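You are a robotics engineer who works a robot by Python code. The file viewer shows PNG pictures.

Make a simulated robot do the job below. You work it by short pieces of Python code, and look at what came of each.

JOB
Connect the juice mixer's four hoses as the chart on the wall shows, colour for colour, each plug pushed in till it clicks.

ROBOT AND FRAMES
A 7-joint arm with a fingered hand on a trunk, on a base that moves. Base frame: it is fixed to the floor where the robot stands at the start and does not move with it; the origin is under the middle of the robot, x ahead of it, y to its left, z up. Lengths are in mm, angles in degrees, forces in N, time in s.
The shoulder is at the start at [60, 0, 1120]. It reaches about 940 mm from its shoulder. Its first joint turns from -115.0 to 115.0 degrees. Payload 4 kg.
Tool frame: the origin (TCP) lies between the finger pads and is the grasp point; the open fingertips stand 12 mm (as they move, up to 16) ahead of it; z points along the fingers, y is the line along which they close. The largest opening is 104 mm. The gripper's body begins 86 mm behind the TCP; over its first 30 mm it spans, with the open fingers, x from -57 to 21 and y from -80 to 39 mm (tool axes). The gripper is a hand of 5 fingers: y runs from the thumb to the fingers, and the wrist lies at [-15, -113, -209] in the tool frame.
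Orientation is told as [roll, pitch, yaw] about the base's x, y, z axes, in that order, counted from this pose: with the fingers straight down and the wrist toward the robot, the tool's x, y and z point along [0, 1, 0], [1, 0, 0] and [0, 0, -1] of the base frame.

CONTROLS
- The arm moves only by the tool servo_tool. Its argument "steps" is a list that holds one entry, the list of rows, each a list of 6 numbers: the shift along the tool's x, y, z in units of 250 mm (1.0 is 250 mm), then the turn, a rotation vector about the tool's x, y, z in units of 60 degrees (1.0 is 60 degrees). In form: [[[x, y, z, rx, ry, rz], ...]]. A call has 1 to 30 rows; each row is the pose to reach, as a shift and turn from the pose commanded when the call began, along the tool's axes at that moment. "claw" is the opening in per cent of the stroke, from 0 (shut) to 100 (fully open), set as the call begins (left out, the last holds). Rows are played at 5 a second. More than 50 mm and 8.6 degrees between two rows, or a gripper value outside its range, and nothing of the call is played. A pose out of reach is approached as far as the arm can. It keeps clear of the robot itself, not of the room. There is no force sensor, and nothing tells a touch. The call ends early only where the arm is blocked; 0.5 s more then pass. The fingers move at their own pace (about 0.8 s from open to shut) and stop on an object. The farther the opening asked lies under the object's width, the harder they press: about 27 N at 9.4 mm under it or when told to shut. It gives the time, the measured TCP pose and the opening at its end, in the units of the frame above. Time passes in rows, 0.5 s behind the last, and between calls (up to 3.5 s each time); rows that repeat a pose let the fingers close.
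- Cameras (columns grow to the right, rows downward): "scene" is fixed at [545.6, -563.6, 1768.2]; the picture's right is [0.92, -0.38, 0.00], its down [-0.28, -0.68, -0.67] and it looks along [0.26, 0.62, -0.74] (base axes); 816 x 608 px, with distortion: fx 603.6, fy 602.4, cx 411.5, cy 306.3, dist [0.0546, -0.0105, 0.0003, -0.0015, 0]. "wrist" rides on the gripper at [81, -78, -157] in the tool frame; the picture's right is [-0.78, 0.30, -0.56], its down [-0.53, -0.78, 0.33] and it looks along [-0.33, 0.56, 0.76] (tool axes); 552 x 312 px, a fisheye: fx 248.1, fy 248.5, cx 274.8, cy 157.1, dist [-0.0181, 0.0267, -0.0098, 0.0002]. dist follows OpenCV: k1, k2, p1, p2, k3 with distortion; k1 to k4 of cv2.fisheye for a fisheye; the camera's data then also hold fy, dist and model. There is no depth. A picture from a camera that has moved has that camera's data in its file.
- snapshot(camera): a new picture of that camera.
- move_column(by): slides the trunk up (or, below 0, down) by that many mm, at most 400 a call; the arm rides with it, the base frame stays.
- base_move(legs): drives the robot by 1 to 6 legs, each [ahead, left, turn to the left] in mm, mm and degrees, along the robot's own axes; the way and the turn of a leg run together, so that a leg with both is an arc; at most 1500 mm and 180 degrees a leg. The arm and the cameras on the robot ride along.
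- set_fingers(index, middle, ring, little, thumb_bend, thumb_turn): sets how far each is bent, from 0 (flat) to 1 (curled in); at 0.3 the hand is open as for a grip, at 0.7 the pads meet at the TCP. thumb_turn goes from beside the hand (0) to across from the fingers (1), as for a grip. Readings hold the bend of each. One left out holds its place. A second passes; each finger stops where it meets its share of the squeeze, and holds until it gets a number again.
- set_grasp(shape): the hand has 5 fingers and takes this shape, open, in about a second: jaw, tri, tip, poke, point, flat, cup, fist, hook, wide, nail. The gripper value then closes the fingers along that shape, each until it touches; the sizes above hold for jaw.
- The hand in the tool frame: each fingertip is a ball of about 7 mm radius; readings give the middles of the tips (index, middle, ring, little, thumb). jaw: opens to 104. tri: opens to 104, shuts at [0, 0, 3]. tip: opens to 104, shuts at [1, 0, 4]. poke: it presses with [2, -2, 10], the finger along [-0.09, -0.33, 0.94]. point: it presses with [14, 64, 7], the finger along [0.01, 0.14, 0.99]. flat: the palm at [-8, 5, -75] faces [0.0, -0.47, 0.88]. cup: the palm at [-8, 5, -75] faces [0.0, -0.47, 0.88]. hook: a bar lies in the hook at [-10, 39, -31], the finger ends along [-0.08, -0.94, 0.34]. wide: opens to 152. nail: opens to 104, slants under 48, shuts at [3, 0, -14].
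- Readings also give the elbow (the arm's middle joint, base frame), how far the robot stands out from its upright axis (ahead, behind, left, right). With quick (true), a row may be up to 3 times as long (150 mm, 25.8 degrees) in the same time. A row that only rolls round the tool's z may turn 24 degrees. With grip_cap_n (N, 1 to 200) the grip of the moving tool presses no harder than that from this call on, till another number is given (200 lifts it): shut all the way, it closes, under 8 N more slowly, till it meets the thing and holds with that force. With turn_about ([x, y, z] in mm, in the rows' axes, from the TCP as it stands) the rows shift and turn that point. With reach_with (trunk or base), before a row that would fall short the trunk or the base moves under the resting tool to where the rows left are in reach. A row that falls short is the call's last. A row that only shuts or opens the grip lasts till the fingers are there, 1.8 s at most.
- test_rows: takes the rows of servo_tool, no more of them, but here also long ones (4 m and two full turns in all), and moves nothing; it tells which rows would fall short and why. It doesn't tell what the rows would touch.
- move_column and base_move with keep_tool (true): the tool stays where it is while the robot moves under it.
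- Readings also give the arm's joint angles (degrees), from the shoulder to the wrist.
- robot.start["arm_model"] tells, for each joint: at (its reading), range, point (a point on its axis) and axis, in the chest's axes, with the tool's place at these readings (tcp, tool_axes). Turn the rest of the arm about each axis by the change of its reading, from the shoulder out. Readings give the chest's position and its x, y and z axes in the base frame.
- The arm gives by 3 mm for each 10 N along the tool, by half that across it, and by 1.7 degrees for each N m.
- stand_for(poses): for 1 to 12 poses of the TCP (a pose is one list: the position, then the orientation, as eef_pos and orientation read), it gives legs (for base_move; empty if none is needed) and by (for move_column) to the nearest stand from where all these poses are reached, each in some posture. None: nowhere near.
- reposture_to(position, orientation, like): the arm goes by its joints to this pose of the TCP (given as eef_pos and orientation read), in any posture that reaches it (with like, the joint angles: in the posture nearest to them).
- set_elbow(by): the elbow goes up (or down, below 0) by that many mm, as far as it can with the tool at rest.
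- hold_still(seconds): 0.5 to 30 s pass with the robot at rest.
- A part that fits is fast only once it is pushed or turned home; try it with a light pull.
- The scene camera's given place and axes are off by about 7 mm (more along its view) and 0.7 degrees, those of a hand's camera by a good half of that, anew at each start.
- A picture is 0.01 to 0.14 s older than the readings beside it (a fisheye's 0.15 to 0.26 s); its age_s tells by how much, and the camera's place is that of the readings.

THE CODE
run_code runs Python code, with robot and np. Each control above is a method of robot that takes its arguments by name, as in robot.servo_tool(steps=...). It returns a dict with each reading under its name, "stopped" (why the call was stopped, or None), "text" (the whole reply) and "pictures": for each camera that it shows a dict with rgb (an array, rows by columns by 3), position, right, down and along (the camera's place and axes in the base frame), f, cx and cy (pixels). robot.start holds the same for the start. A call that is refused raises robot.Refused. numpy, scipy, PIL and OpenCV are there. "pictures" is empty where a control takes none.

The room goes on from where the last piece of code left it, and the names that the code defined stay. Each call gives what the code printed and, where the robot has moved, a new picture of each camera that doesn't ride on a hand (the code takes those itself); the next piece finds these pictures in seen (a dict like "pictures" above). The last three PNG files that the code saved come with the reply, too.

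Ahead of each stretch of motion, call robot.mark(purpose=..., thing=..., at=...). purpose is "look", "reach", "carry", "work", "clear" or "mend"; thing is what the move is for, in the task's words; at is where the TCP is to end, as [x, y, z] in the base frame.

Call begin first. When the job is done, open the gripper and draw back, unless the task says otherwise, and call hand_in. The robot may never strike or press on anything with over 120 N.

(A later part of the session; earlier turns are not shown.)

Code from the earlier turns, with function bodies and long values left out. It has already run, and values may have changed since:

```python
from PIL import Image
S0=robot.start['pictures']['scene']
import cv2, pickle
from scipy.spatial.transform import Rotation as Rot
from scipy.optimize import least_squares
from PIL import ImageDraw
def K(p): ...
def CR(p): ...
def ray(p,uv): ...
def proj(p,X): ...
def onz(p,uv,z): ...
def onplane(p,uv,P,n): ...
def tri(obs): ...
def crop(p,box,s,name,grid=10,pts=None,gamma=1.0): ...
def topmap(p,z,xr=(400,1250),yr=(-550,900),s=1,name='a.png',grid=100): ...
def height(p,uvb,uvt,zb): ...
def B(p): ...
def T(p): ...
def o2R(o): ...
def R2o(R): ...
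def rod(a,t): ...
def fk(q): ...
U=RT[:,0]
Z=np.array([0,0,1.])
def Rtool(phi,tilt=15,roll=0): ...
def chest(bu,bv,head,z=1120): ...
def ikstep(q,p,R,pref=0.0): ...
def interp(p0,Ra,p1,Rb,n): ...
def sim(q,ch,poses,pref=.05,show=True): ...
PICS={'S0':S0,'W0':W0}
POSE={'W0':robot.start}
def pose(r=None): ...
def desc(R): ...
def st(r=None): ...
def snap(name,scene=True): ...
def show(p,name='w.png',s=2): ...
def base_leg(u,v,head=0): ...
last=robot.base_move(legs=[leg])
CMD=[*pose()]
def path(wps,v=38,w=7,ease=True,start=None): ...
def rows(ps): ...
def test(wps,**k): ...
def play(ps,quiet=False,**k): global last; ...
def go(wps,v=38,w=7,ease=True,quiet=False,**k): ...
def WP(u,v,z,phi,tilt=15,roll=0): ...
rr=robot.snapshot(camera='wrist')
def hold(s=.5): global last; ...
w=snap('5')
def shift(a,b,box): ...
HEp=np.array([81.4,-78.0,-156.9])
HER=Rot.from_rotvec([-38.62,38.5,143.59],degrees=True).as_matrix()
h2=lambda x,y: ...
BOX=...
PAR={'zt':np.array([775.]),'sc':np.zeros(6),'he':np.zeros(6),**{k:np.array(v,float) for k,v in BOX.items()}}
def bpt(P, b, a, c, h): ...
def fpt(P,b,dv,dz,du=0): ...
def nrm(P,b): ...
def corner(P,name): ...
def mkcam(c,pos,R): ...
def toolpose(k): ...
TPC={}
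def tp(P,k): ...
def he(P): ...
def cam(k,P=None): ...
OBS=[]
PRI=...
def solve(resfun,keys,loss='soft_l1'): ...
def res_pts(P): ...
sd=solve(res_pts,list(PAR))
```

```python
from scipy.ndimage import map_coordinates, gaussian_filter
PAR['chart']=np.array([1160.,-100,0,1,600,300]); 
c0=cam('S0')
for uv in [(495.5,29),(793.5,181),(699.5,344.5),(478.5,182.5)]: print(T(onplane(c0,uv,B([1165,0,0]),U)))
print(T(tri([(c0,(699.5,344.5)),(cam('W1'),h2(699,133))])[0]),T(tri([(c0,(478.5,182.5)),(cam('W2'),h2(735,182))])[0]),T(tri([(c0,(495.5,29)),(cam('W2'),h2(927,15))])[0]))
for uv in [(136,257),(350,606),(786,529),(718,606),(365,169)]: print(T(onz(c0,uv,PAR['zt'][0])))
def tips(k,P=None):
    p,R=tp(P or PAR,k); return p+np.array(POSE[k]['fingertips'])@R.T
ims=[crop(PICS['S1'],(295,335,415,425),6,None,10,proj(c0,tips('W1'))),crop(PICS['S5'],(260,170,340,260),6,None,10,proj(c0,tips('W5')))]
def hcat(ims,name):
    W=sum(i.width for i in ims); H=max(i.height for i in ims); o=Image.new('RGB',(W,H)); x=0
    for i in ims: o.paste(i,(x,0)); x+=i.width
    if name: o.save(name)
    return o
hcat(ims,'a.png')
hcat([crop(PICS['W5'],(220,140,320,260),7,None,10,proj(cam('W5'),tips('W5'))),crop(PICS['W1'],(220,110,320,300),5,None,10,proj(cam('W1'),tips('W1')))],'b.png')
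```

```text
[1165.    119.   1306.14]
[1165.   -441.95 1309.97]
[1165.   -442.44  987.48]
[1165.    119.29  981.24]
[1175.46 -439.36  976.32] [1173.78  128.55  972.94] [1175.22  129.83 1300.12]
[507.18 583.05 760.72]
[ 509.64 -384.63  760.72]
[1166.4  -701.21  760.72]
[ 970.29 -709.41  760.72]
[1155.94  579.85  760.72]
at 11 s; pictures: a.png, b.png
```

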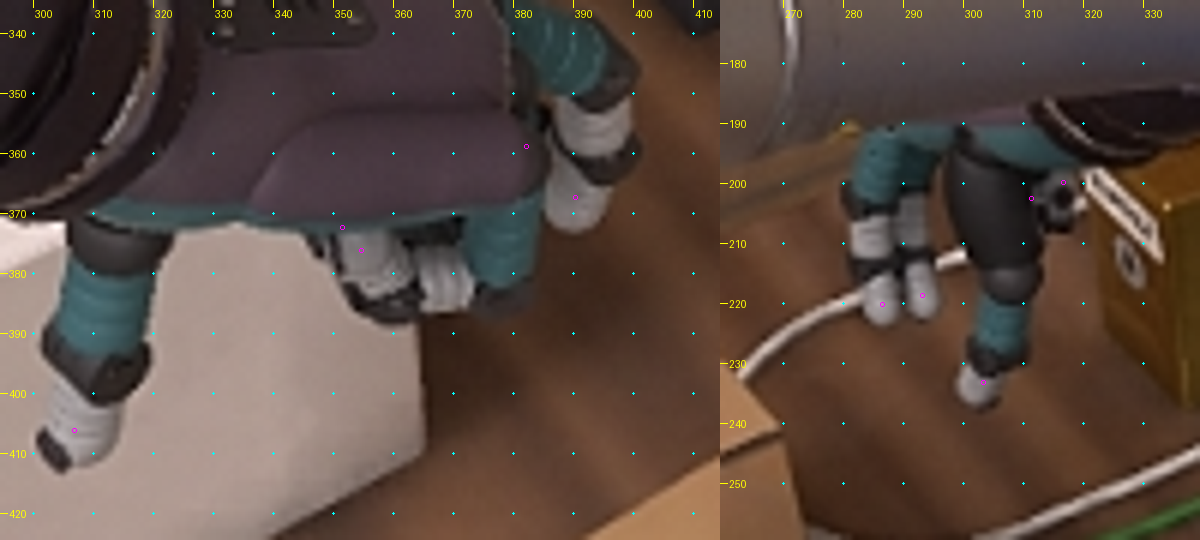

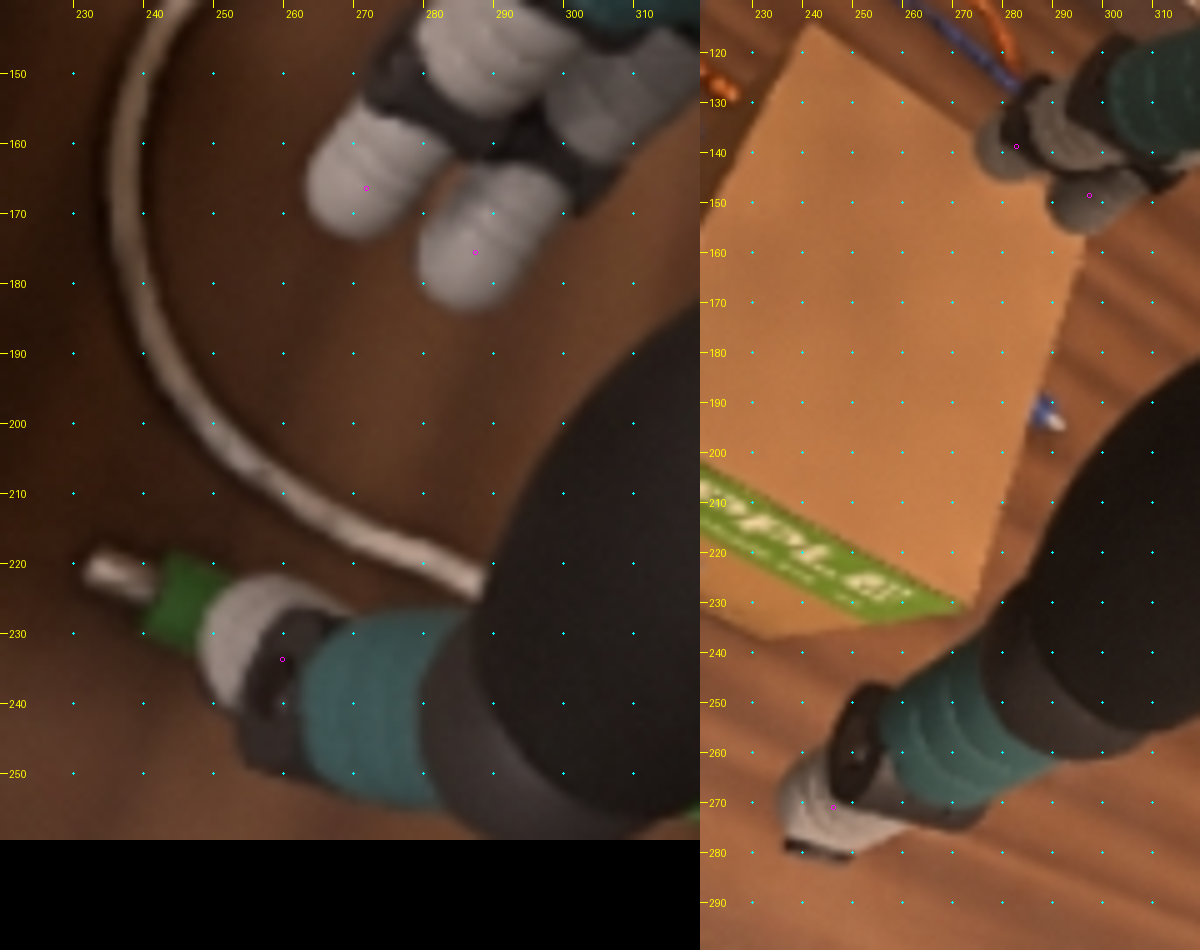

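```python
TIPOBS=[('W5',0,(271.0,166.0)),('W5',1,(286.6,176.2)),('W5',4,(258.5,232)),('W1',0,(281.5,138.8)),('W1',1,(296,149.5)),('W1',4,(244.5,270.5)),('S1',4,(306.8,406)),('S1',1,(390,367.5)),('S5',0,(286.3,220.2)),('S5',1,(293,219)),('S5',4,(302.7,233.7))]
def res_tips(P):
    return np.concatenate([(proj(cam(k,P),tips('W'+k[1:],P)[i])-uv)/.5 for k,i,uv in TIPOBS])
PAR['chart']=np.array([1175.,-155,0,568,975,1300]) # u, v centre, yaw, width, z0, z1
PAR['table']=np.array([508.,0,-705,0])
PAR['rr']=np.array([4.])
PRI['rr']=[10]
def lines(P):
    L={}
    for b in BOX:
        r=P['rr'][0] if b=='mixer' else 0
        Q=dict(P); u,v,yaw,D,Wd,H=P[b]; Q[b]=np.array([u+r*np.cos(np.radians(yaw)),v+r*np.sin(np.radians(yaw)),yaw,D-2*r,Wd-2*r,H-r])
        c=lambda s:corner(Q,b+'_'+s)+(Z*r if s[2]=='b' else 0)
        n=nrm(P,b); l=np.cross(Z,n); N={'f':-n,'b':n,'l':l,'r':-l}
        for f,(s0,s1) in {'f':('fl','fr'),'b':('bl','br'),'l':('fl','bl'),'r':('fr','br')}.items():
            L[b,f,'t']=(c(s0+'t'),c(s1+'t'),N[f],Z,r); L[b,f,'b']=(c(s0+'b'),c(s1+'b'),N[f],-Z,r)
        for s in ['fl','fr','bl','br']: L[b,s,'v']=(c(s+'b'),c(s+'t'),N[s[0]],N[s[1]],r)
    u,v,yaw,Wd,z0,z1=P['chart']; y=np.radians(yaw)
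    cc=lambda s,z:B([u-s*Wd/2*np.sin(y),v+s*Wd/2*np.cos(y),z])
    L['chart','b','']=(cc(1,z0),cc(-1,z0),-U,U,0);L['chart','t','']=(cc(1,z1),cc(-1,z1),-U,U,0);L['chart','l','']=(cc(1,z0),cc(1,z1),-U,U,0);L['chart','r','']=(cc(-1,z0),cc(-1,z1),-U,U,0)
    return L
def lpt(l,s,o):
    X=l[0]+(l[1]-l[0])*np.array(s)[:,None]
    if l[4]:
        n=np.cross(l[1]-l[0],l[0]-o); n/=np.linalg.norm(n); n*=np.sign(n@(l[2]+l[3])); X=X+n*l[4]
    return X
def occl(P,o,X,skip):
    out=np.zeros(len(X),bool)
    for b in BOX:
        if b==skip: continue
        n=nrm(P,b); M=np.array([n,np.cross(Z,n),Z]); c=bpt(P,b,.5,0,.5); hs=np.array(P[b][3:6])/2+6
        oo=M@(o-c); d=(X-o)@M.T; t0=(-hs-oo)/d; t1=(hs-oo)/d
        a=np.minimum(t0,t1).max(1); e=np.maximum(t0,t1).min(1); out|=(a<e)&(a<1)&(e>0)
    cx=bpt(P,'filter',.5,0,0)
    for z in range(880,1080,20):
        q=np.r_[cx[:2],z]; d=X-o; t=np.clip((q-o)@d.T/(d*d).sum(1),0,1); out|=(np.linalg.norm(o+d*t[:,None]-q,axis=1)<56)&(t<1)
    return out
HM=np.zeros((312,552),np.uint8)
cv2.fillPoly(HM,[np.array([(228,290),(228,215),(255,150),(275,120),(340,100),(400,125),(460,182),(552,185),(552,312),(385,312),(350,250),(300,272),(270,288)],np.int32)],1)
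yy,xx=np.mgrid[:312,:552]; HM[np.hypot(xx-274.8,yy-157.1)>262]=1
def findedge(img,uv,n,half=3,pol=None):
    ts=np.arange(-half-1,half+1.01,.25); t=np.c_[-n[:,1],n[:,0]]; prof=0
    for w in (-1,0,1):
        q=uv[:,None]+ts[None,:,None]*n[:,None]+w*t[:,None]
        prof=prof+np.stack([map_coordinates(img[...,c],[q[...,1],q[...,0]],order=1,mode='nearest') for c in range(3)],-1)/3
    g=np.linalg.norm(prof[:,4:]-prof[:,:-4],axis=2); tg=ts[2:-2]
    if pol is not None: g=np.maximum(0,pol*(prof[:,4:]-prof[:,:-4]).mean(2))
    i=g[:,2:-2].argmax(1)+2; out=[]; 
    for a,ii in zip(g,i):
        w=np.maximum(0,a-.6*a[ii])*(abs(tg-tg[ii])<1.3); out.append((w@tg)/max(w.sum(),1e-9))
    ok=(i>2)&(i<len(tg)-3)
    return uv+np.array(out)[:,None]*n,g[np.arange(len(i)),i]*ok
IMG={}
def img(k):
    if k not in IMG: IMG[k]=gaussian_filter(PICS[k]['rgb'].astype(float),(.5,.5,0))
    return IMG[k]
EDG={}
def measure(k,half=3,skip=()):
    c=cam(k); o=c['position']; E=[]; Hh,Ww=c['rgb'].shape[:2]
    for key,l in lines(PAR).items():
        v1,v2=(o-l[0])@l[2]>0,(o-l[0])@l[3]>0
        if not(v1 or v2) or key in skip or key[0] in skip: continue
        sil=v1!=v2
        if not sil and key[0]!='supplyx': continue
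        if key[0] in('apple','orange') and key[1:] in [('r','t')]: continue
        if key[2]=='b': continue
        d0=lambda n:abs((o-l[0])@n)/np.linalg.norm(o-l[0])
        if key[0]!='chart' and (d0(l[2]) if v1 else d0(l[3]))<.12: continue
        npx=np.linalg.norm(np.diff(proj(c,lpt(l,[0,.5,1],o)),axis=0),axis=1).sum()
        s=np.linspace(.1,.9,int(np.clip(npx/5,3,24))); X=lpt(l,s,o); uv=proj(c,X); t=proj(c,lpt(l,s+.001,o))-uv; t/=np.linalg.norm(t,axis=1)[:,None]; n=np.c_[-t[:,1],t[:,0]]
        ok=(uv[:,0]>5)&(uv[:,0]<Ww-6)&(uv[:,1]>5)&(uv[:,1]<Hh-6)&~occl(PAR,o,X,key[0])&((X-o)@c['along']>0)
        if k[0]=='W': ok&=HM[np.clip(uv[:,1].astype(int),0,311),np.clip(uv[:,0].astype(int),0,551)]==0
        if ok.sum()<3: continue
        pol=None
        if key[0]=='chart':
            ctr=proj(c,B([PAR['chart'][0],PAR['chart'][1],PAR['chart'][4:].mean()])); pol=np.sign(((uv[ok]-ctr)*n[ok]).sum())
        q,g=findedge(img(k),uv[ok],n[ok],half,pol); m=g>7
        if m.sum()>=3: E.append((key,s[ok][m],q[m],n[ok][m]))
    EDG[k]=E
def res_edges(P,keys=None):
    L=lines(P); out=[]
    for k in (keys or EDG):
        c=cam(k,P); E=EDG[k]
        if not E: continue
        X=np.concatenate([lpt(L[e[0]],e[1],c['position']) for e in E])
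        out.append(((proj(c,X)-np.concatenate([e[2] for e in E]))*np.concatenate([e[3] for e in E])).sum(1)/.6)
    return np.concatenate(out)
def drawedges(k,name,s=2):
    c=cam(k); im=Image.fromarray(c['rgb']).resize((c['rgb'].shape[1]*s,c['rgb'].shape[0]*s),Image.BICUBIC); d=ImageDraw.Draw(im); L=lines(PAR)
    for e in EDG[k]:
        for a,b in zip(proj(c,lpt(L[e[0]],e[1],c['position'])),e[2]):
            x,y=(b+.5)*s; d.ellipse([x-1.5,y-1.5,x+1.5,y+1.5],fill=(0,255,0) if np.linalg.norm(a-b)<.6 else (255,0,0))
    if name: im.save(name)
    return im
keys=[k for k in PAR if k!='table']
for it in range(3):
    for k in ['S0','W0','W1','W2','W3','W4','W5']: measure(k,3 if it<2 else 2)
    sd=solve(lambda P:np.r_[res_pts(P)*.6,res_tips(P),res_edges(P)],keys)
for k in keys: print(k,PAR[k],sd[k])
for k in EDG: e=res_edges(PAR,[k])*.6; print(k,len(e),np.median(abs(e)))
print(res_tips(PAR)*.5)
drawedges('S0','a.png'); drawedges('W2','b.png'); drawedges('W5','c.png')
```

```text
zt [763.64] [2.03]
sc [ 4.41 -3.96 -5.09  0.23 -0.63  0.17] [2.13 1.85 2.46 0.08 0.1  0.11]
he [-0.81 -2.7  -1.29 -0.02 -0.19  0.24] [0.59 0.46 0.68 0.11 0.13 0.11]
apple [ 656.06 -315.25    0.37  168.27  138.92  165.69] [1.2  0.82 0.2  0.72 0.55 1.51]
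orange [561.15 334.27   0.52 167.85 138.24 165.62] [1.   0.88 0.19 0.82 0.69 2.  ]
mixer [556.51  17.98  -2.16 168.53 228.21 194.38] [0.9  0.97 0.17 1.02 1.5  2.13]
filter [893.57  57.52  -0.97 167.31 137.13  98.56] [1.6  1.88 0.49 1.13 1.2  1.97]
supply [939.13 404.29   0.72  57.02  68.16 103.64] [1.81 2.76 1.25 1.36 1.74 2.29]
dW0 [ 0.01 -0.07  0.02  0.   -0.01 -0.02] [0.35 0.35 0.34 0.07 0.07 0.07]
dW1 [-0.49  1.05 -0.04  0.11  0.06 -0.01] [1.01 1.   1.01 0.14 0.14 0.13]
dW2 [-0.5   0.19 -0.95 -0.03 -0.03 -0.06] [0.83 1.13 1.12 0.17 0.15 0.15]
dW3 [-0.77 -3.82  0.26  0.04  0.01 -0.34] [0.97 1.53 1.33 0.32 0.27 0.25]
dW4 [-1.41  0.08  3.2  -0.17  0.03 -0.18] [0.77 0.97 0.89 0.19 0.2  0.22]
dW5 [ 0.03  0.06 -0.02  0.   -0.02  0.01] [0.35 0.35 0.34 0.07 0.07 0.07]
chart [1174.85 -154.98    0.39  571.62  973.28 1306.26] [2.14 1.31 0.16 1.63 1.74 1.16]
rr [2.23] [2.64]
S0 266 0.05325661515647523
W0 45 0.07941982079675097
W1 87 0.05172427691059729
W2 154 0.07103397982164249
W3 66 0.09184088999835877
W4 59 0.05480355548712234
W5 60 0.05599224890148087
[-0.27  0.07 -0.34 -0.9  -0.03  1.28  0.3  -0.27  0.42 -1.03  0.1   0.05  0.02  0.13  0.05 -0.08  0.18  0.87  0.11  0.53  0.46  0.39]
at 11 s; pictures: a.png, b.png, c.png
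```

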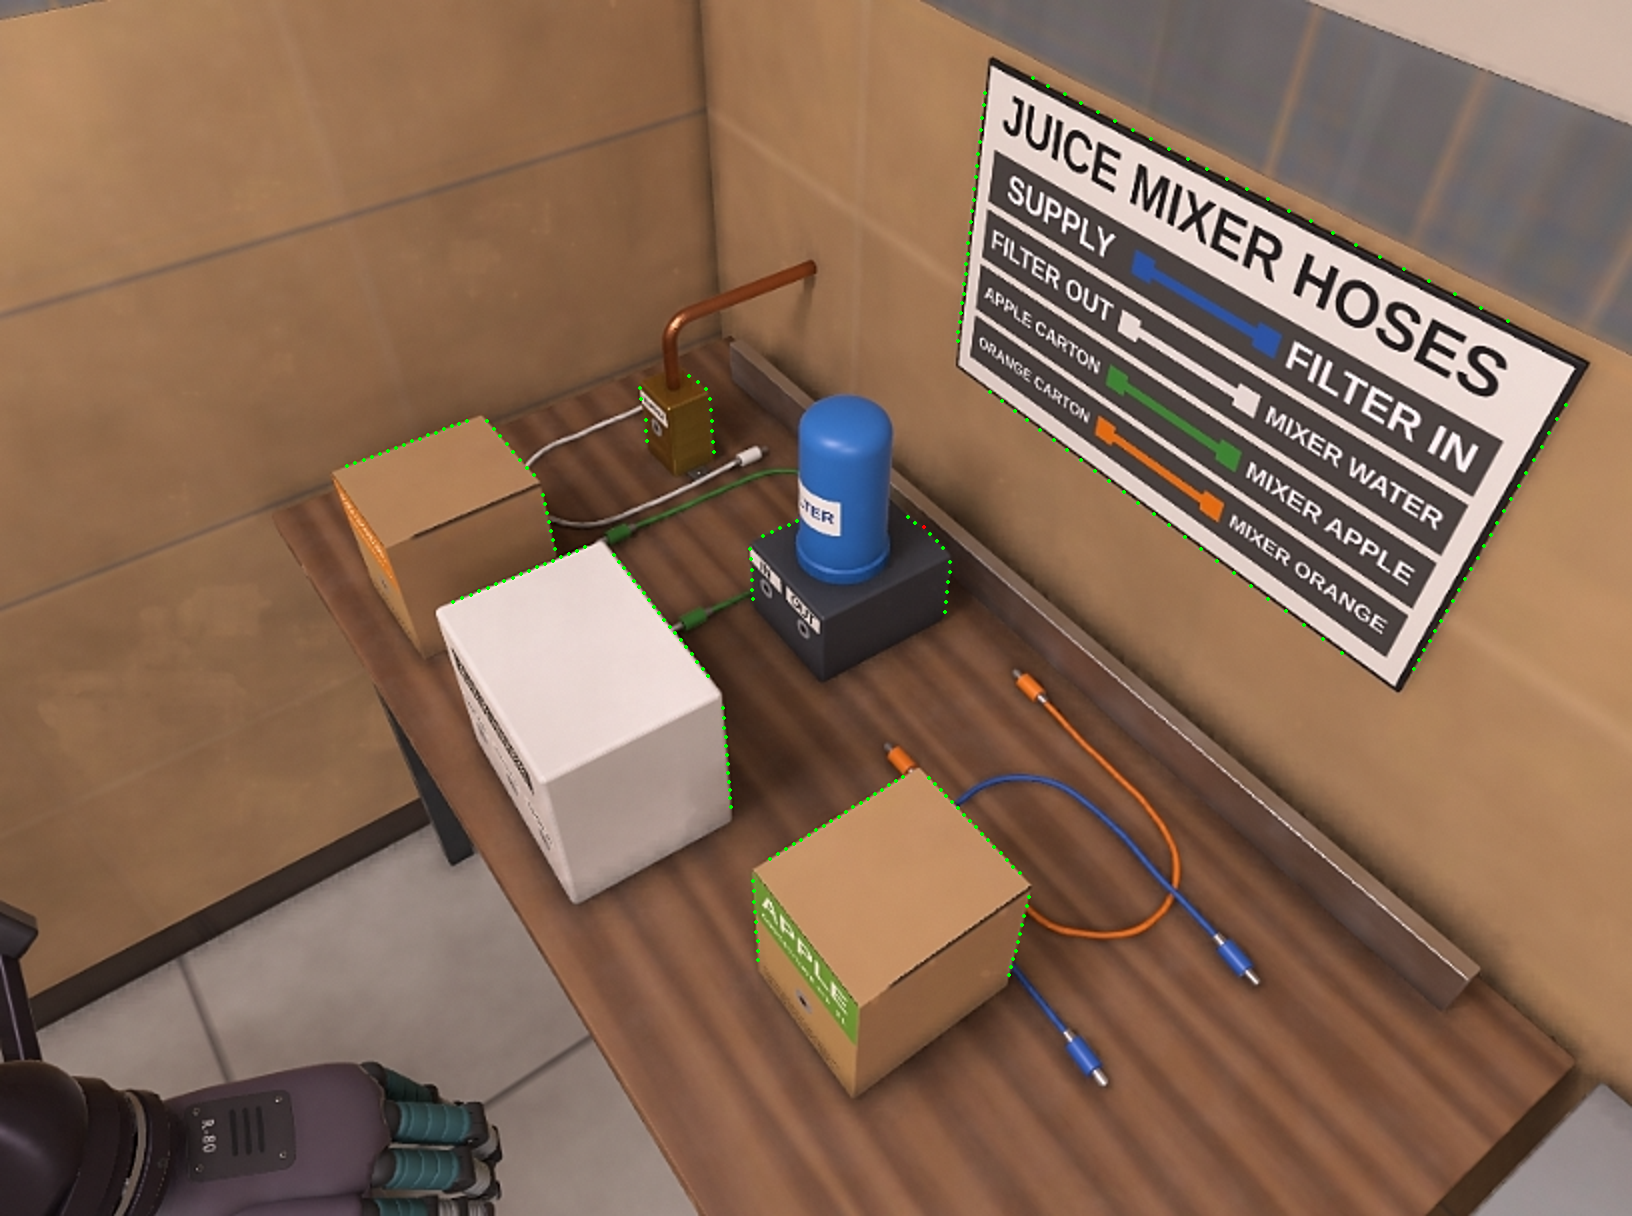

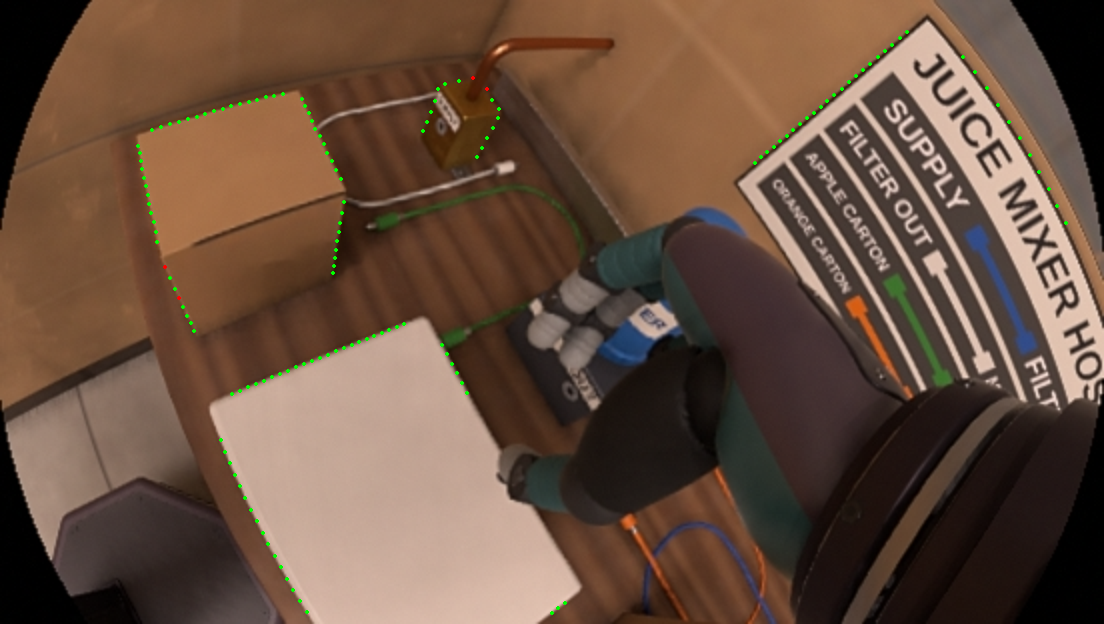

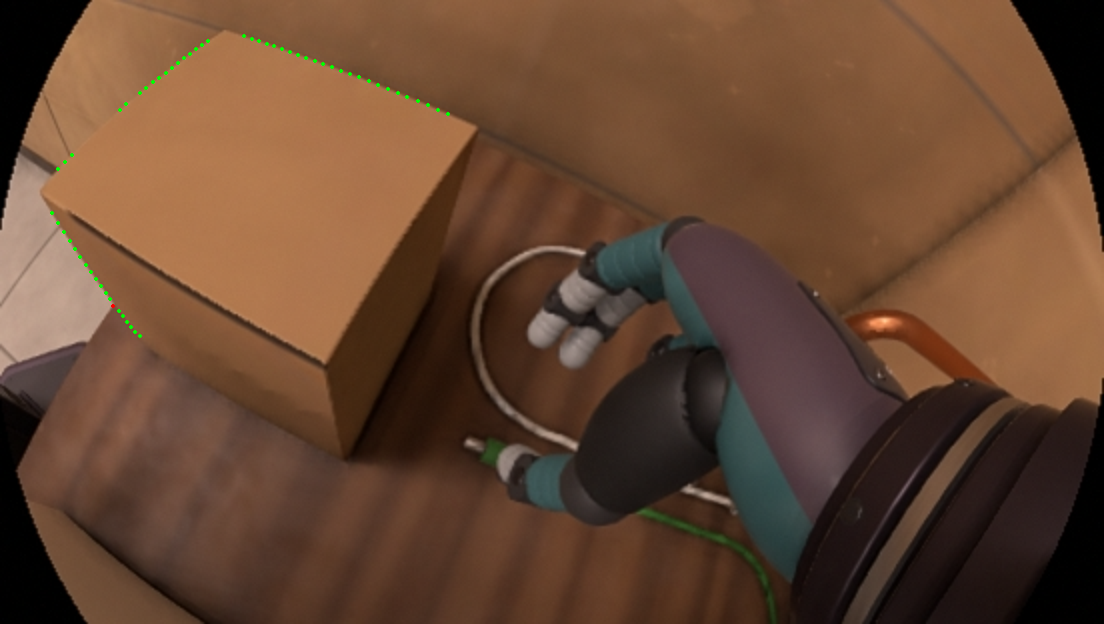

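```python
# plug: origin at the front face of the coloured body, axis toward the nose
PL={'Lb':32.,'rb':10.,'Ln':17.,'rn':4.3}
def basis(a):
    a=a/np.linalg.norm(a); h=Z if abs(a[2])<.9 else np.array([1.,0,0]); e=np.cross(h,a); e/=np.linalg.norm(e); return a,e,np.cross(a,e)
def cyl_contour(o,F,a,s0,s1,r,ns=9,na=9,ends=(1,1)):
    # silhouette of a cylinder from s0 to s1 along a; returns points and tangents
    m=F+a*(s0+s1)/2; w=(o-m)-a*((o-m)@a); d=np.linalg.norm(w); w/=d; e=np.cross(a,w); t=np.arccos(min(1,r/d))
    X=[];Tn=[]
    for sg in (1,-1):
        n=w*np.cos(t)+sg*e*np.sin(t)
        for s in np.linspace(s0+1.8,s1-1.8,ns): X.append(F+a*s+n*r); Tn.append(a)
    for s,sg,use in ((s0,-1,ends[0]),(s1,1,ends[1])):
        if not use: continue
        vis=(o-(F+a*s))@a*sg>0
        if use==2: vis=False
        for th in np.radians(np.linspace(-62,62,na)):
            n=(-w if vis else w)*np.cos(th)+e*np.sin(th); X.append(F+a*s+n*r); Tn.append(np.cross(a,n))
    return np.array(X),np.array(Tn)
def plugpts(o,F,a,D=None):
    D=D or PL
    X1,T1=cyl_contour(o,F,a,-D['Lb'],0,D['rb'],11,9); X2,T2=cyl_contour(o,F,a,2,D['Ln']-1,D['rn'],5,0,(0,0)); X3,T3=cyl_contour(o,F,a,0,D['Ln'],D['rn']-.5,0,5,(0,1))
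    return np.r_[X1,X2,X3],np.r_[T1,T2,T3]
def ax(phi,el=0): return B([np.cos(np.radians(phi))*np.cos(np.radians(el)),np.sin(np.radians(phi))*np.cos(np.radians(el)),np.sin(np.radians(el))])
def plugview(k,F,a,s=None,extra=None,pad=32):
    c=cam(k); uv=proj(c,plugpts(c['position'],F,a)[0]); m=uv.mean(0); h=int(np.ptp(uv,axis=0).max()*.5+12); s=s or max(4,int(270/h))
    return crop(c,(m[0]-h,m[1]-h,m[0]+h,m[1]+h),s,None,10,uv if extra is None else np.r_[uv,extra],gamma=.75)
zt=PAR['zt'][0]
def guess(k,uv,phi): return onz(cam(k),uv,zt+PL['rb'])+ax(phi)*PL['Lb']/2,ax(phi)
G2=guess('S0',(308.5,266.5),180); B1=guess('S0',(541.5,527.5),-90); O2=guess('S0',(515,343),90); G1=guess('S0',(346,309),180)
print(T(G2[0]),T(B1[0]),T(O2[0]))
hcat([plugview('S0',*G2),plugview('W3',*G2),plugview('W5',*G2)],'a.png')
hcat([plugview('S0',*B1),plugview('S0',*O2),plugview('W3',*G1)],'b.png')
```

```text
[807.07 307.36 773.64] [ 830.66 -486.78  773.64] [1064.29 -135.32  773.64]
at 11 s; pictures: a.png, b.png
```

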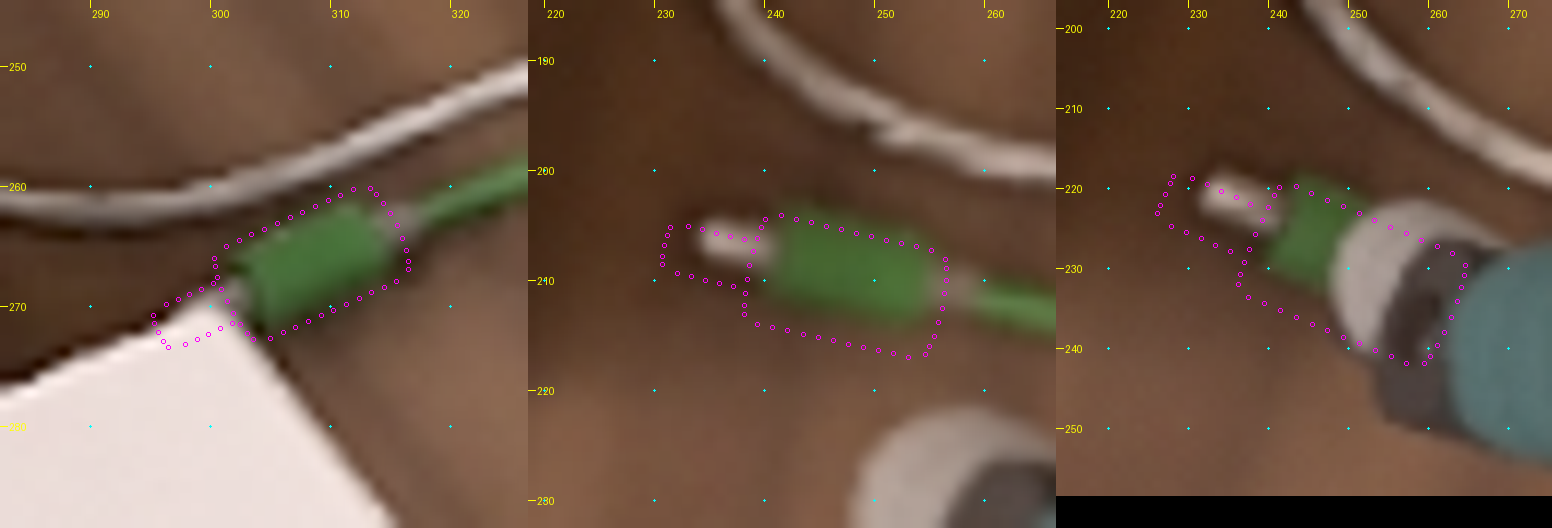

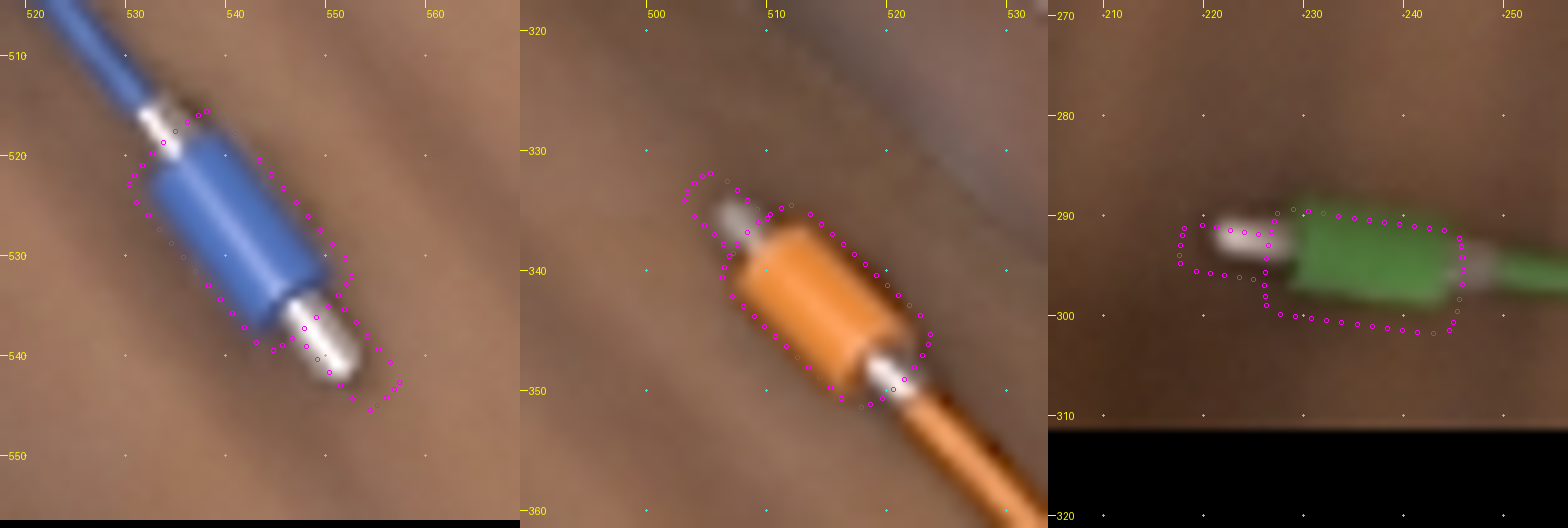

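```python
for obs in [[('S0',(308.7,266.6)),('W3',(247.8,208.4))],[('S0',(308.7,266.6)),('W2',h2(387,221))],[('S0',(346,309)),('W3',(236.7,293.7))],[('S0',(541.3,527.6)),('W0',(251,74))],[('S0',(515,343)),('W1',h2(445,130))],[('S0',(450,379.5)),('W1',h2(383,206)),('W0',(163,17.5))],[('W5',(231.7,220.7)),('W3',(234,205.7))],[('W5',(241.5,224.6)),('W3',(240.7,207.3)),('S0',(303.5,269.3))]]:
    X,e=tri([(cam(k),uv) for k,uv in obs]); print([k for k,_ in obs],T(X),e)
for z in (772,776,780): print(z,T(onz(cam('W5'),(241.5,224.6),z)),T(onz(cam('W5'),(231.7,220.7),z)),T(onz(cam('S0'),(303.5,269.3),z)))
c=cam('W5'); print(T(c['position']))
for uv in [(246,201),(256,209.5),(270,216),(285,221.5)]: print('white',T(onz(c,uv,zt+4)))
```

```text
['S0', 'W3'] [825.85 314.51 766.  ] [0.68 0.68]
['S0', 'W2'] [826.96 315.01 765.5 ] [0.2 0.2]
['S0', 'W3'] [825.49 142.81 768.94] [0.04 0.04]
['S0', 'W0'] [ 830.9  -470.67  770.99] [0.67 0.67]
['S0', 'W1'] [1068.28 -148.12  768.64] [0.64 0.64]
['S0', 'W1', 'W0'] [ 895.12 -144.15  767.59] [1.08 0.9  0.71]
['W5', 'W3'] [794.87 309.72 776.42] [0.51 0.51]
['W5', 'W3', 'S0'] [810.57 312.79 766.84] [0.63 0.62 1.04]
772 [809.3  311.08 772.  ] [795.4  310.55 772.  ] [809.43 307.29 772.  ]
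776 [808.8  309.87 776.  ] [795.08 309.35 776.  ] [807.8  303.31 776.  ]
780 [808.3  308.66 780.  ] [794.75 308.15 780.  ] [806.16 299.32 780.  ]
[ 769.91  216.18 1086.2 ]
white [803.74 346.5  767.64]
white [821.04 340.97 767.64]
white [842.81 340.42 767.64]
white [866.1  341.63 767.64]
at 11 s; pictures: none, as the robot has not moved
```

```python
PL.update(Lb=27.,rb=8.8,Ln=15.,rn=4.)
def resync():
    p,R=toolpose_now(); CMD[0],CMD[1]=p,R
def toolpose_now():
    PICS['Wtmp']=robot.snapshot(camera='wrist')['pictures']['wrist']; POSE['Wtmp']=last; return toolpose('Wtmp')
def go(wps,v=38,w=7,ease=True,quiet=False,settle=0,**k):
    ps=path(wps,v,w,ease); return play(ps+[ps[-1]]*settle,quiet,**k)
resync()
robot.mark(purpose='reach',thing='green hose plug',at=B([829,311,772]).tolist())
go([WP(826,308,822,180)],v=25,settle=2,claw=24)
snap('6'); show(PICS['W6'])
G2=(B([811.5,313,767.5]),ax(180))
hcat([plugview('W6',*G2,extra=proj(cam('W6'),tips('W6'))),plugview('S6',*G2)],'a.png')
```

```text
t 12.7 TCP(T) [823.07 306.33 820.6 ] ori [14.8, 0.1, 103.4] w 22.5 stopped None 
 q [-9.8, 81.0, 14.5, 36.2, 26.7, 69.7, -83.1] elbow [ 590.17   88.01 1171.8 ] base [189.44  28.22] 13.1 chest z 1119.7
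 err(T) [-2.93 -1.67 -1.4 ] rot [-0.1  -0.2   0.05] tips [8.1, 19.1, 3.7] [-9.5, 20.7, 4.4] [-0.9, -19.8, 2.7]
at 13 s; pictures: scene, w.png, a.png
```

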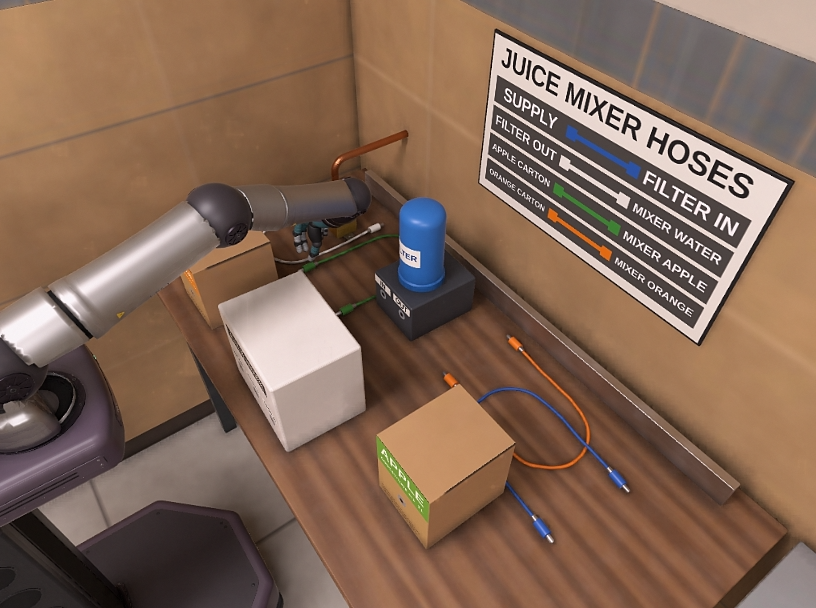

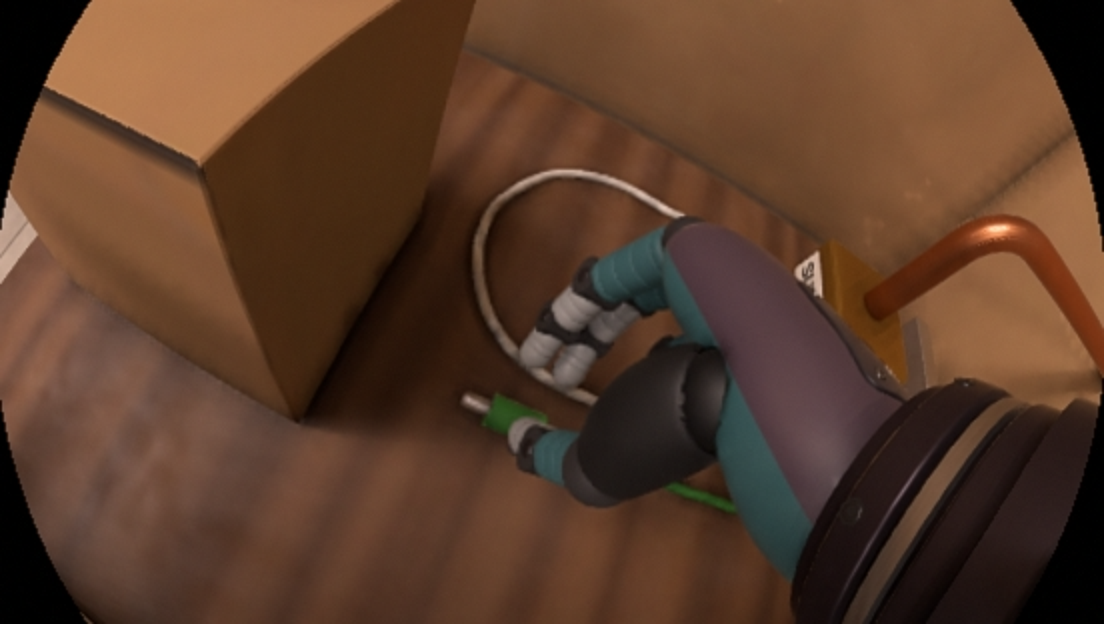

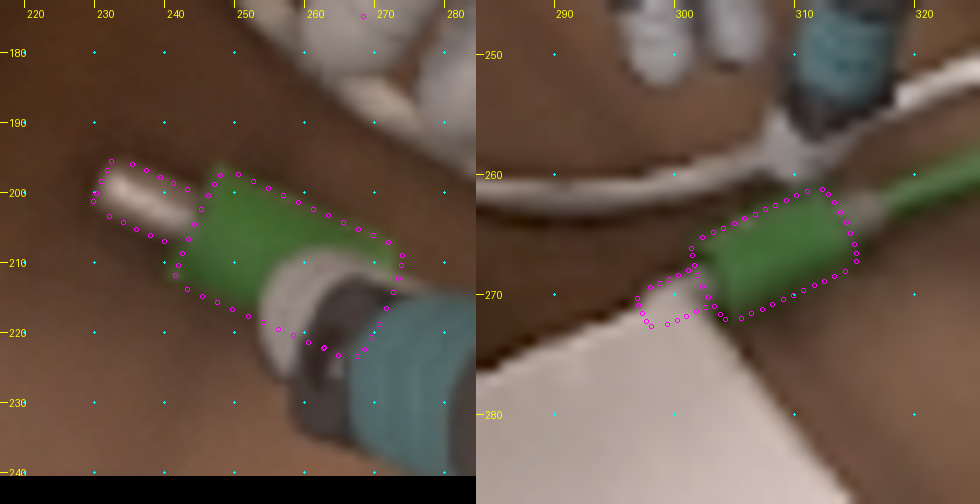

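```python
def corr():
    # take the present reading as the commanded pose's stand-in, so that the next move is relative to where the hand is
    resync()
corr()
go([WP(829.5,312,773,180)],v=16,settle=2)
snap('7')
print(T(tp(PAR,'W7')[0]), T(tips('W7')))
hcat([plugview('W7',*G2,extra=proj(cam('W7'),tips('W7'))),plugview('S7',*G2,extra=proj(cam('S7'),tips('W7')))],'a.png')
```

```text
t 14.2 TCP(T) [831.25 313.95 775.1 ] ori [14.8, 0.0, 103.4] w 23.6 stopped None 
 q [-11.4, 90.1, 14.5, 25.3, 26.2, 71.6, -82.9] elbow [ 594.18   99.7  1118.6 ] base [189.44  28.22] 13.1 chest z 1119.8
 err(T) [1.75 1.95 2.1 ] rot [ 0.   -0.2   0.05] tips [8.1, 19.1, 3.7] [-8.0, 19.3, 2.7] [-0.9, -19.8, 2.7]
[831.84 314.29 774.45] [[823.08 333.4  772.97]
 [838.89 333.59 769.8 ]
 [870.71 307.44 822.28]
 [883.39 305.73 824.81]
 [832.01 294.49 771.6 ]]
at 14 s; pictures: scene, a.png
```

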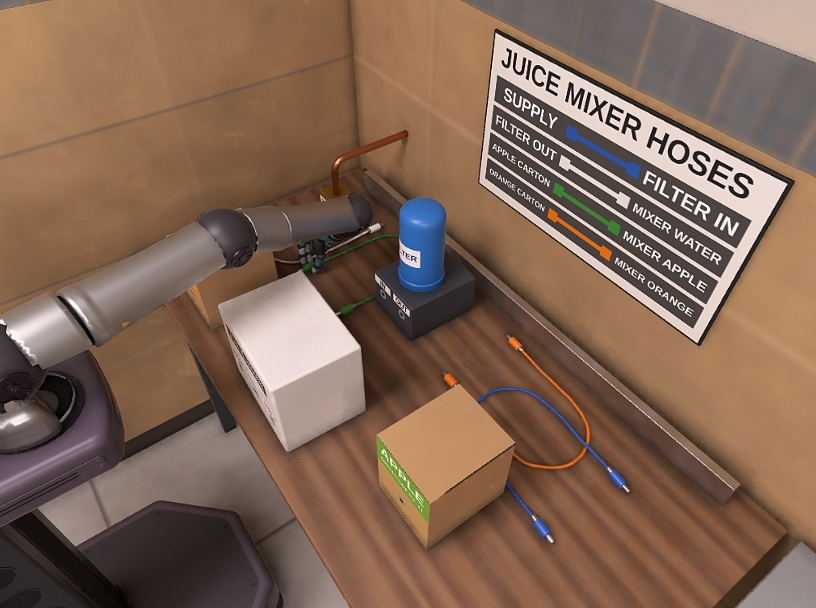

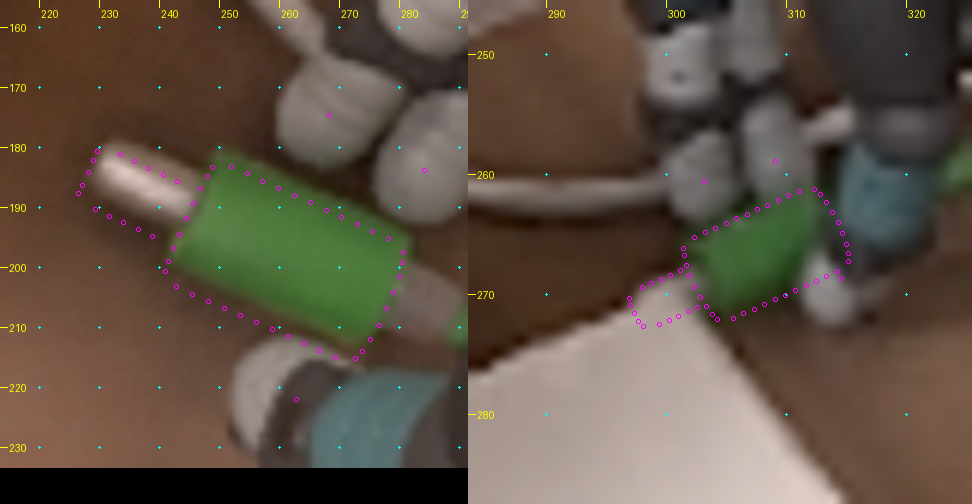

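```python
def fingermask(k,uv,c,grow=1.5):
    # True where a point may be hidden by the fingertips
    p,R=tp(PAR,'W'+k[1:]); tt=np.array(POSE['W'+k[1:]]['fingertips']); m=np.zeros(len(uv),bool)
    for i,d,r in ((0,(0.05,.45,-.89),7.5),(1,(0,.45,-.89),7.5),(4,(0,-.4,-.92),8)):
        for s in np.arange(0,45,4.):
            X=p+R@(tt[i]+np.array(d)*s); rr_=(r+s*.08)*c['f']/np.linalg.norm(X-c['position'])+grow
            m|=np.linalg.norm(uv-proj(c,X),axis=1)<rr_
    return m
PAR['pl']=np.array([27.,8.8,14.,4.]); 
def dims(P): return dict(zip(['Lb','rb','Ln','rn'],P['pl']))
def plugpose(P,name,k=None):
    x=P[name]
    if name[0]=='h':   # in the hand: tool frame position, yaw about z, pitch (axis=(cos,0,sin))
        p,R=tp(P,'W'+k[1:]); a=np.array([np.cos(np.radians(x[4]))*np.cos(np.radians(x[3])),np.sin(np.radians(x[3])),np.sin(np.radians(x[4]))*np.cos(np.radians(x[3]))])
        return p+R@x[:3],R@a
    return B(x[:3]),ax(x[3],x[4])
PE={}
def pmeasure(name,k,half=2.5,mask=None,thr=6):
    c=cam(k); F,a=plugpose(PAR,name,k); X,Tn=plugpts(c['position'],F,a,dims(PAR)); uv=proj(c,X); t=proj(c,X+.1*Tn)-uv; t/=np.linalg.norm(t,axis=1)[:,None]; n=np.c_[-t[:,1],t[:,0]]
    q,g=findedge(img(k),uv,n,half); ok=(g>thr)&~occl(PAR,c['position'],X,None) if mask!='noocc' else g>thr
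    if 'W'+k[1:] in POSE and k!='S0': ok&=~fingermask(k,uv,c)
    ok[22+9+3:22+9+6]=False; ok[22+3:22+6]=False   # where the nose and the ferrule join
    if callable(mask): ok&=mask(uv)
    PE[name,k]=(ok,q,n)
def res_plug(P,keys=None):
    out=[]
    for name,k in (keys or PE):
        ok,q,n=PE[name,k]; c=cam(k,P); X,_=plugpts(c['position'],*plugpose(P,name,k),dims(P))
        out.append((((proj(c,X)-q)*n).sum(1)/.5)[ok])
    return np.concatenate(out)
def pshow(name,k,s=None):
    c=cam(k); F,a=plugpose(PAR,name,k); uv=proj(c,plugpts(c['position'],F,a,dims(PAR))[0]); m=uv.mean(0); h=int(np.ptp(uv,axis=0).max()*.5+8); s=s or max(4,int(250/h))
    x0,y0=int(m[0]-h),int(m[1]-h)
    im=crop(c,(x0,y0,x0+2*h,y0+2*h),s,None,10,uv,gamma=.75); d=ImageDraw.Draw(im)
    if (name,k) in PE:
        ok,q,n=PE[name,k]
        for x,y in (q[ok]-[x0,y0]+.5)*s: d.ellipse([x-1.5,y-1.5,x+1.5,y+1.5],fill=(255,255,0))
    return im
def addview(k,sp=.7,sr=.1):
    PRI['d'+k]=[sp]*3+[sr]*3; PAR['d'+k]=np.zeros(6); measure(k,3)
for k in ['W6','W7']: addview(k)
PRI['dW0']=PRI['dW5']=[.7]*3+[.1]*3
PAR['G2']=np.array([811.5,313.7,767.5,180,0]); PAR['B1']=np.array([831,-484,768.,-90,0]);PAR['O2']=np.array([1068,-135,768.,90,0])
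for it in range(3):
    for k in ['W3','W5','W6','W7','S0']: pmeasure('G2',k,2.5 if it==0 else 2)
    for k in ['W6','W7']: measure(k,3)
    keys=[k for k in PAR if k not in('table','B1','O2')]
    sd=solve(lambda P:np.r_[res_pts(P)*.6,res_tips(P),res_edges(P),res_plug(P),P['G2'][4]/2,(P['G2'][2]-P['pl'][1]-P['zt'][0])/.3],keys)
for k in keys: print(k,PAR[k],sd[k])
hcat([pshow('G2',k) for k in ['W6','W7','S0']],'a.png')
print(T(tips('W7')))
```

```text
zt [764.81] [1.46]
sc [ 4.76 -3.91 -5.29  0.24 -0.62  0.17] [2.06 1.84 2.49 0.08 0.1  0.1 ]
he [-0.95 -2.68 -1.24 -0.03 -0.15  0.27] [0.54 0.46 0.67 0.1  0.1  0.11]
apple [ 655.88 -315.54    0.36  168.1   138.75  165.25] [1.15 0.86 0.2  0.7  0.53 1.28]
orange [560.7  335.46   0.42 168.85 138.99 163.32] [0.88 0.85 0.17 0.64 0.56 1.34]
mixer [556.25  17.27  -2.16 168.55 228.09 194.06] [0.87 0.95 0.16 1.02 1.5  1.84]
filter [892.9   56.52  -0.97 167.03 136.9   98.54] [1.46 1.74 0.49 1.11 1.19 1.83]
supply [937.63 402.25   0.93  57.18  68.04 104.81] [1.24 1.86 1.07 0.86 1.12 1.5 ]
dW0 [ 0.04 -0.22  0.13  0.   -0.02 -0.02] [0.67 0.7  0.67 0.09 0.09 0.09]
dW1 [-0.47  0.75  0.27  0.07  0.05  0.01] [1.   1.01 1.   0.13 0.13 0.12]
dW2 [-0.57 -0.68 -0.23 -0.02 -0.03 -0.03] [0.81 1.06 1.1  0.17 0.13 0.12]
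dW3 [-0.14 -3.75  0.51  0.04  0.1  -0.35] [0.77 1.48 1.02 0.29 0.16 0.17]
dW4 [-0.9   0.44  2.9  -0.16  0.02 -0.22] [0.71 1.01 0.97 0.19 0.19 0.21]
dW5 [ 0.38  0.36 -0.28 -0.02 -0.06 -0.04] [0.52 0.59 0.6  0.09 0.11 0.09]
chart [1173.88 -155.62    0.39  570.77  974.12 1306.67] [1.94 1.19 0.16 1.48 1.57 1.14]
rr [2.39] [2.64]
pl [26.68  8.13 13.36  1.83] [0.41 0.09 0.31 0.11]
dW6 [0.12 0.55 0.36 0.   0.02 0.  ] [0.47 0.58 0.59 0.1  0.09 0.08]
dW7 [-0.51 -0.77 -0.34  0.   -0.01  0.04] [0.5  0.62 0.61 0.1  0.1  0.09]
G2 [810.08 311.84 772.96 180.61  -2.35] [0.61 0.84 1.43 1.1  2.43]
[[822.39 332.76 772.63]
 [838.21 332.97 769.47]
 [870.04 306.84 821.94]
 [882.72 305.14 824.47]
 [831.35 293.86 771.26]]
at 14 s; pictures: a.png
```

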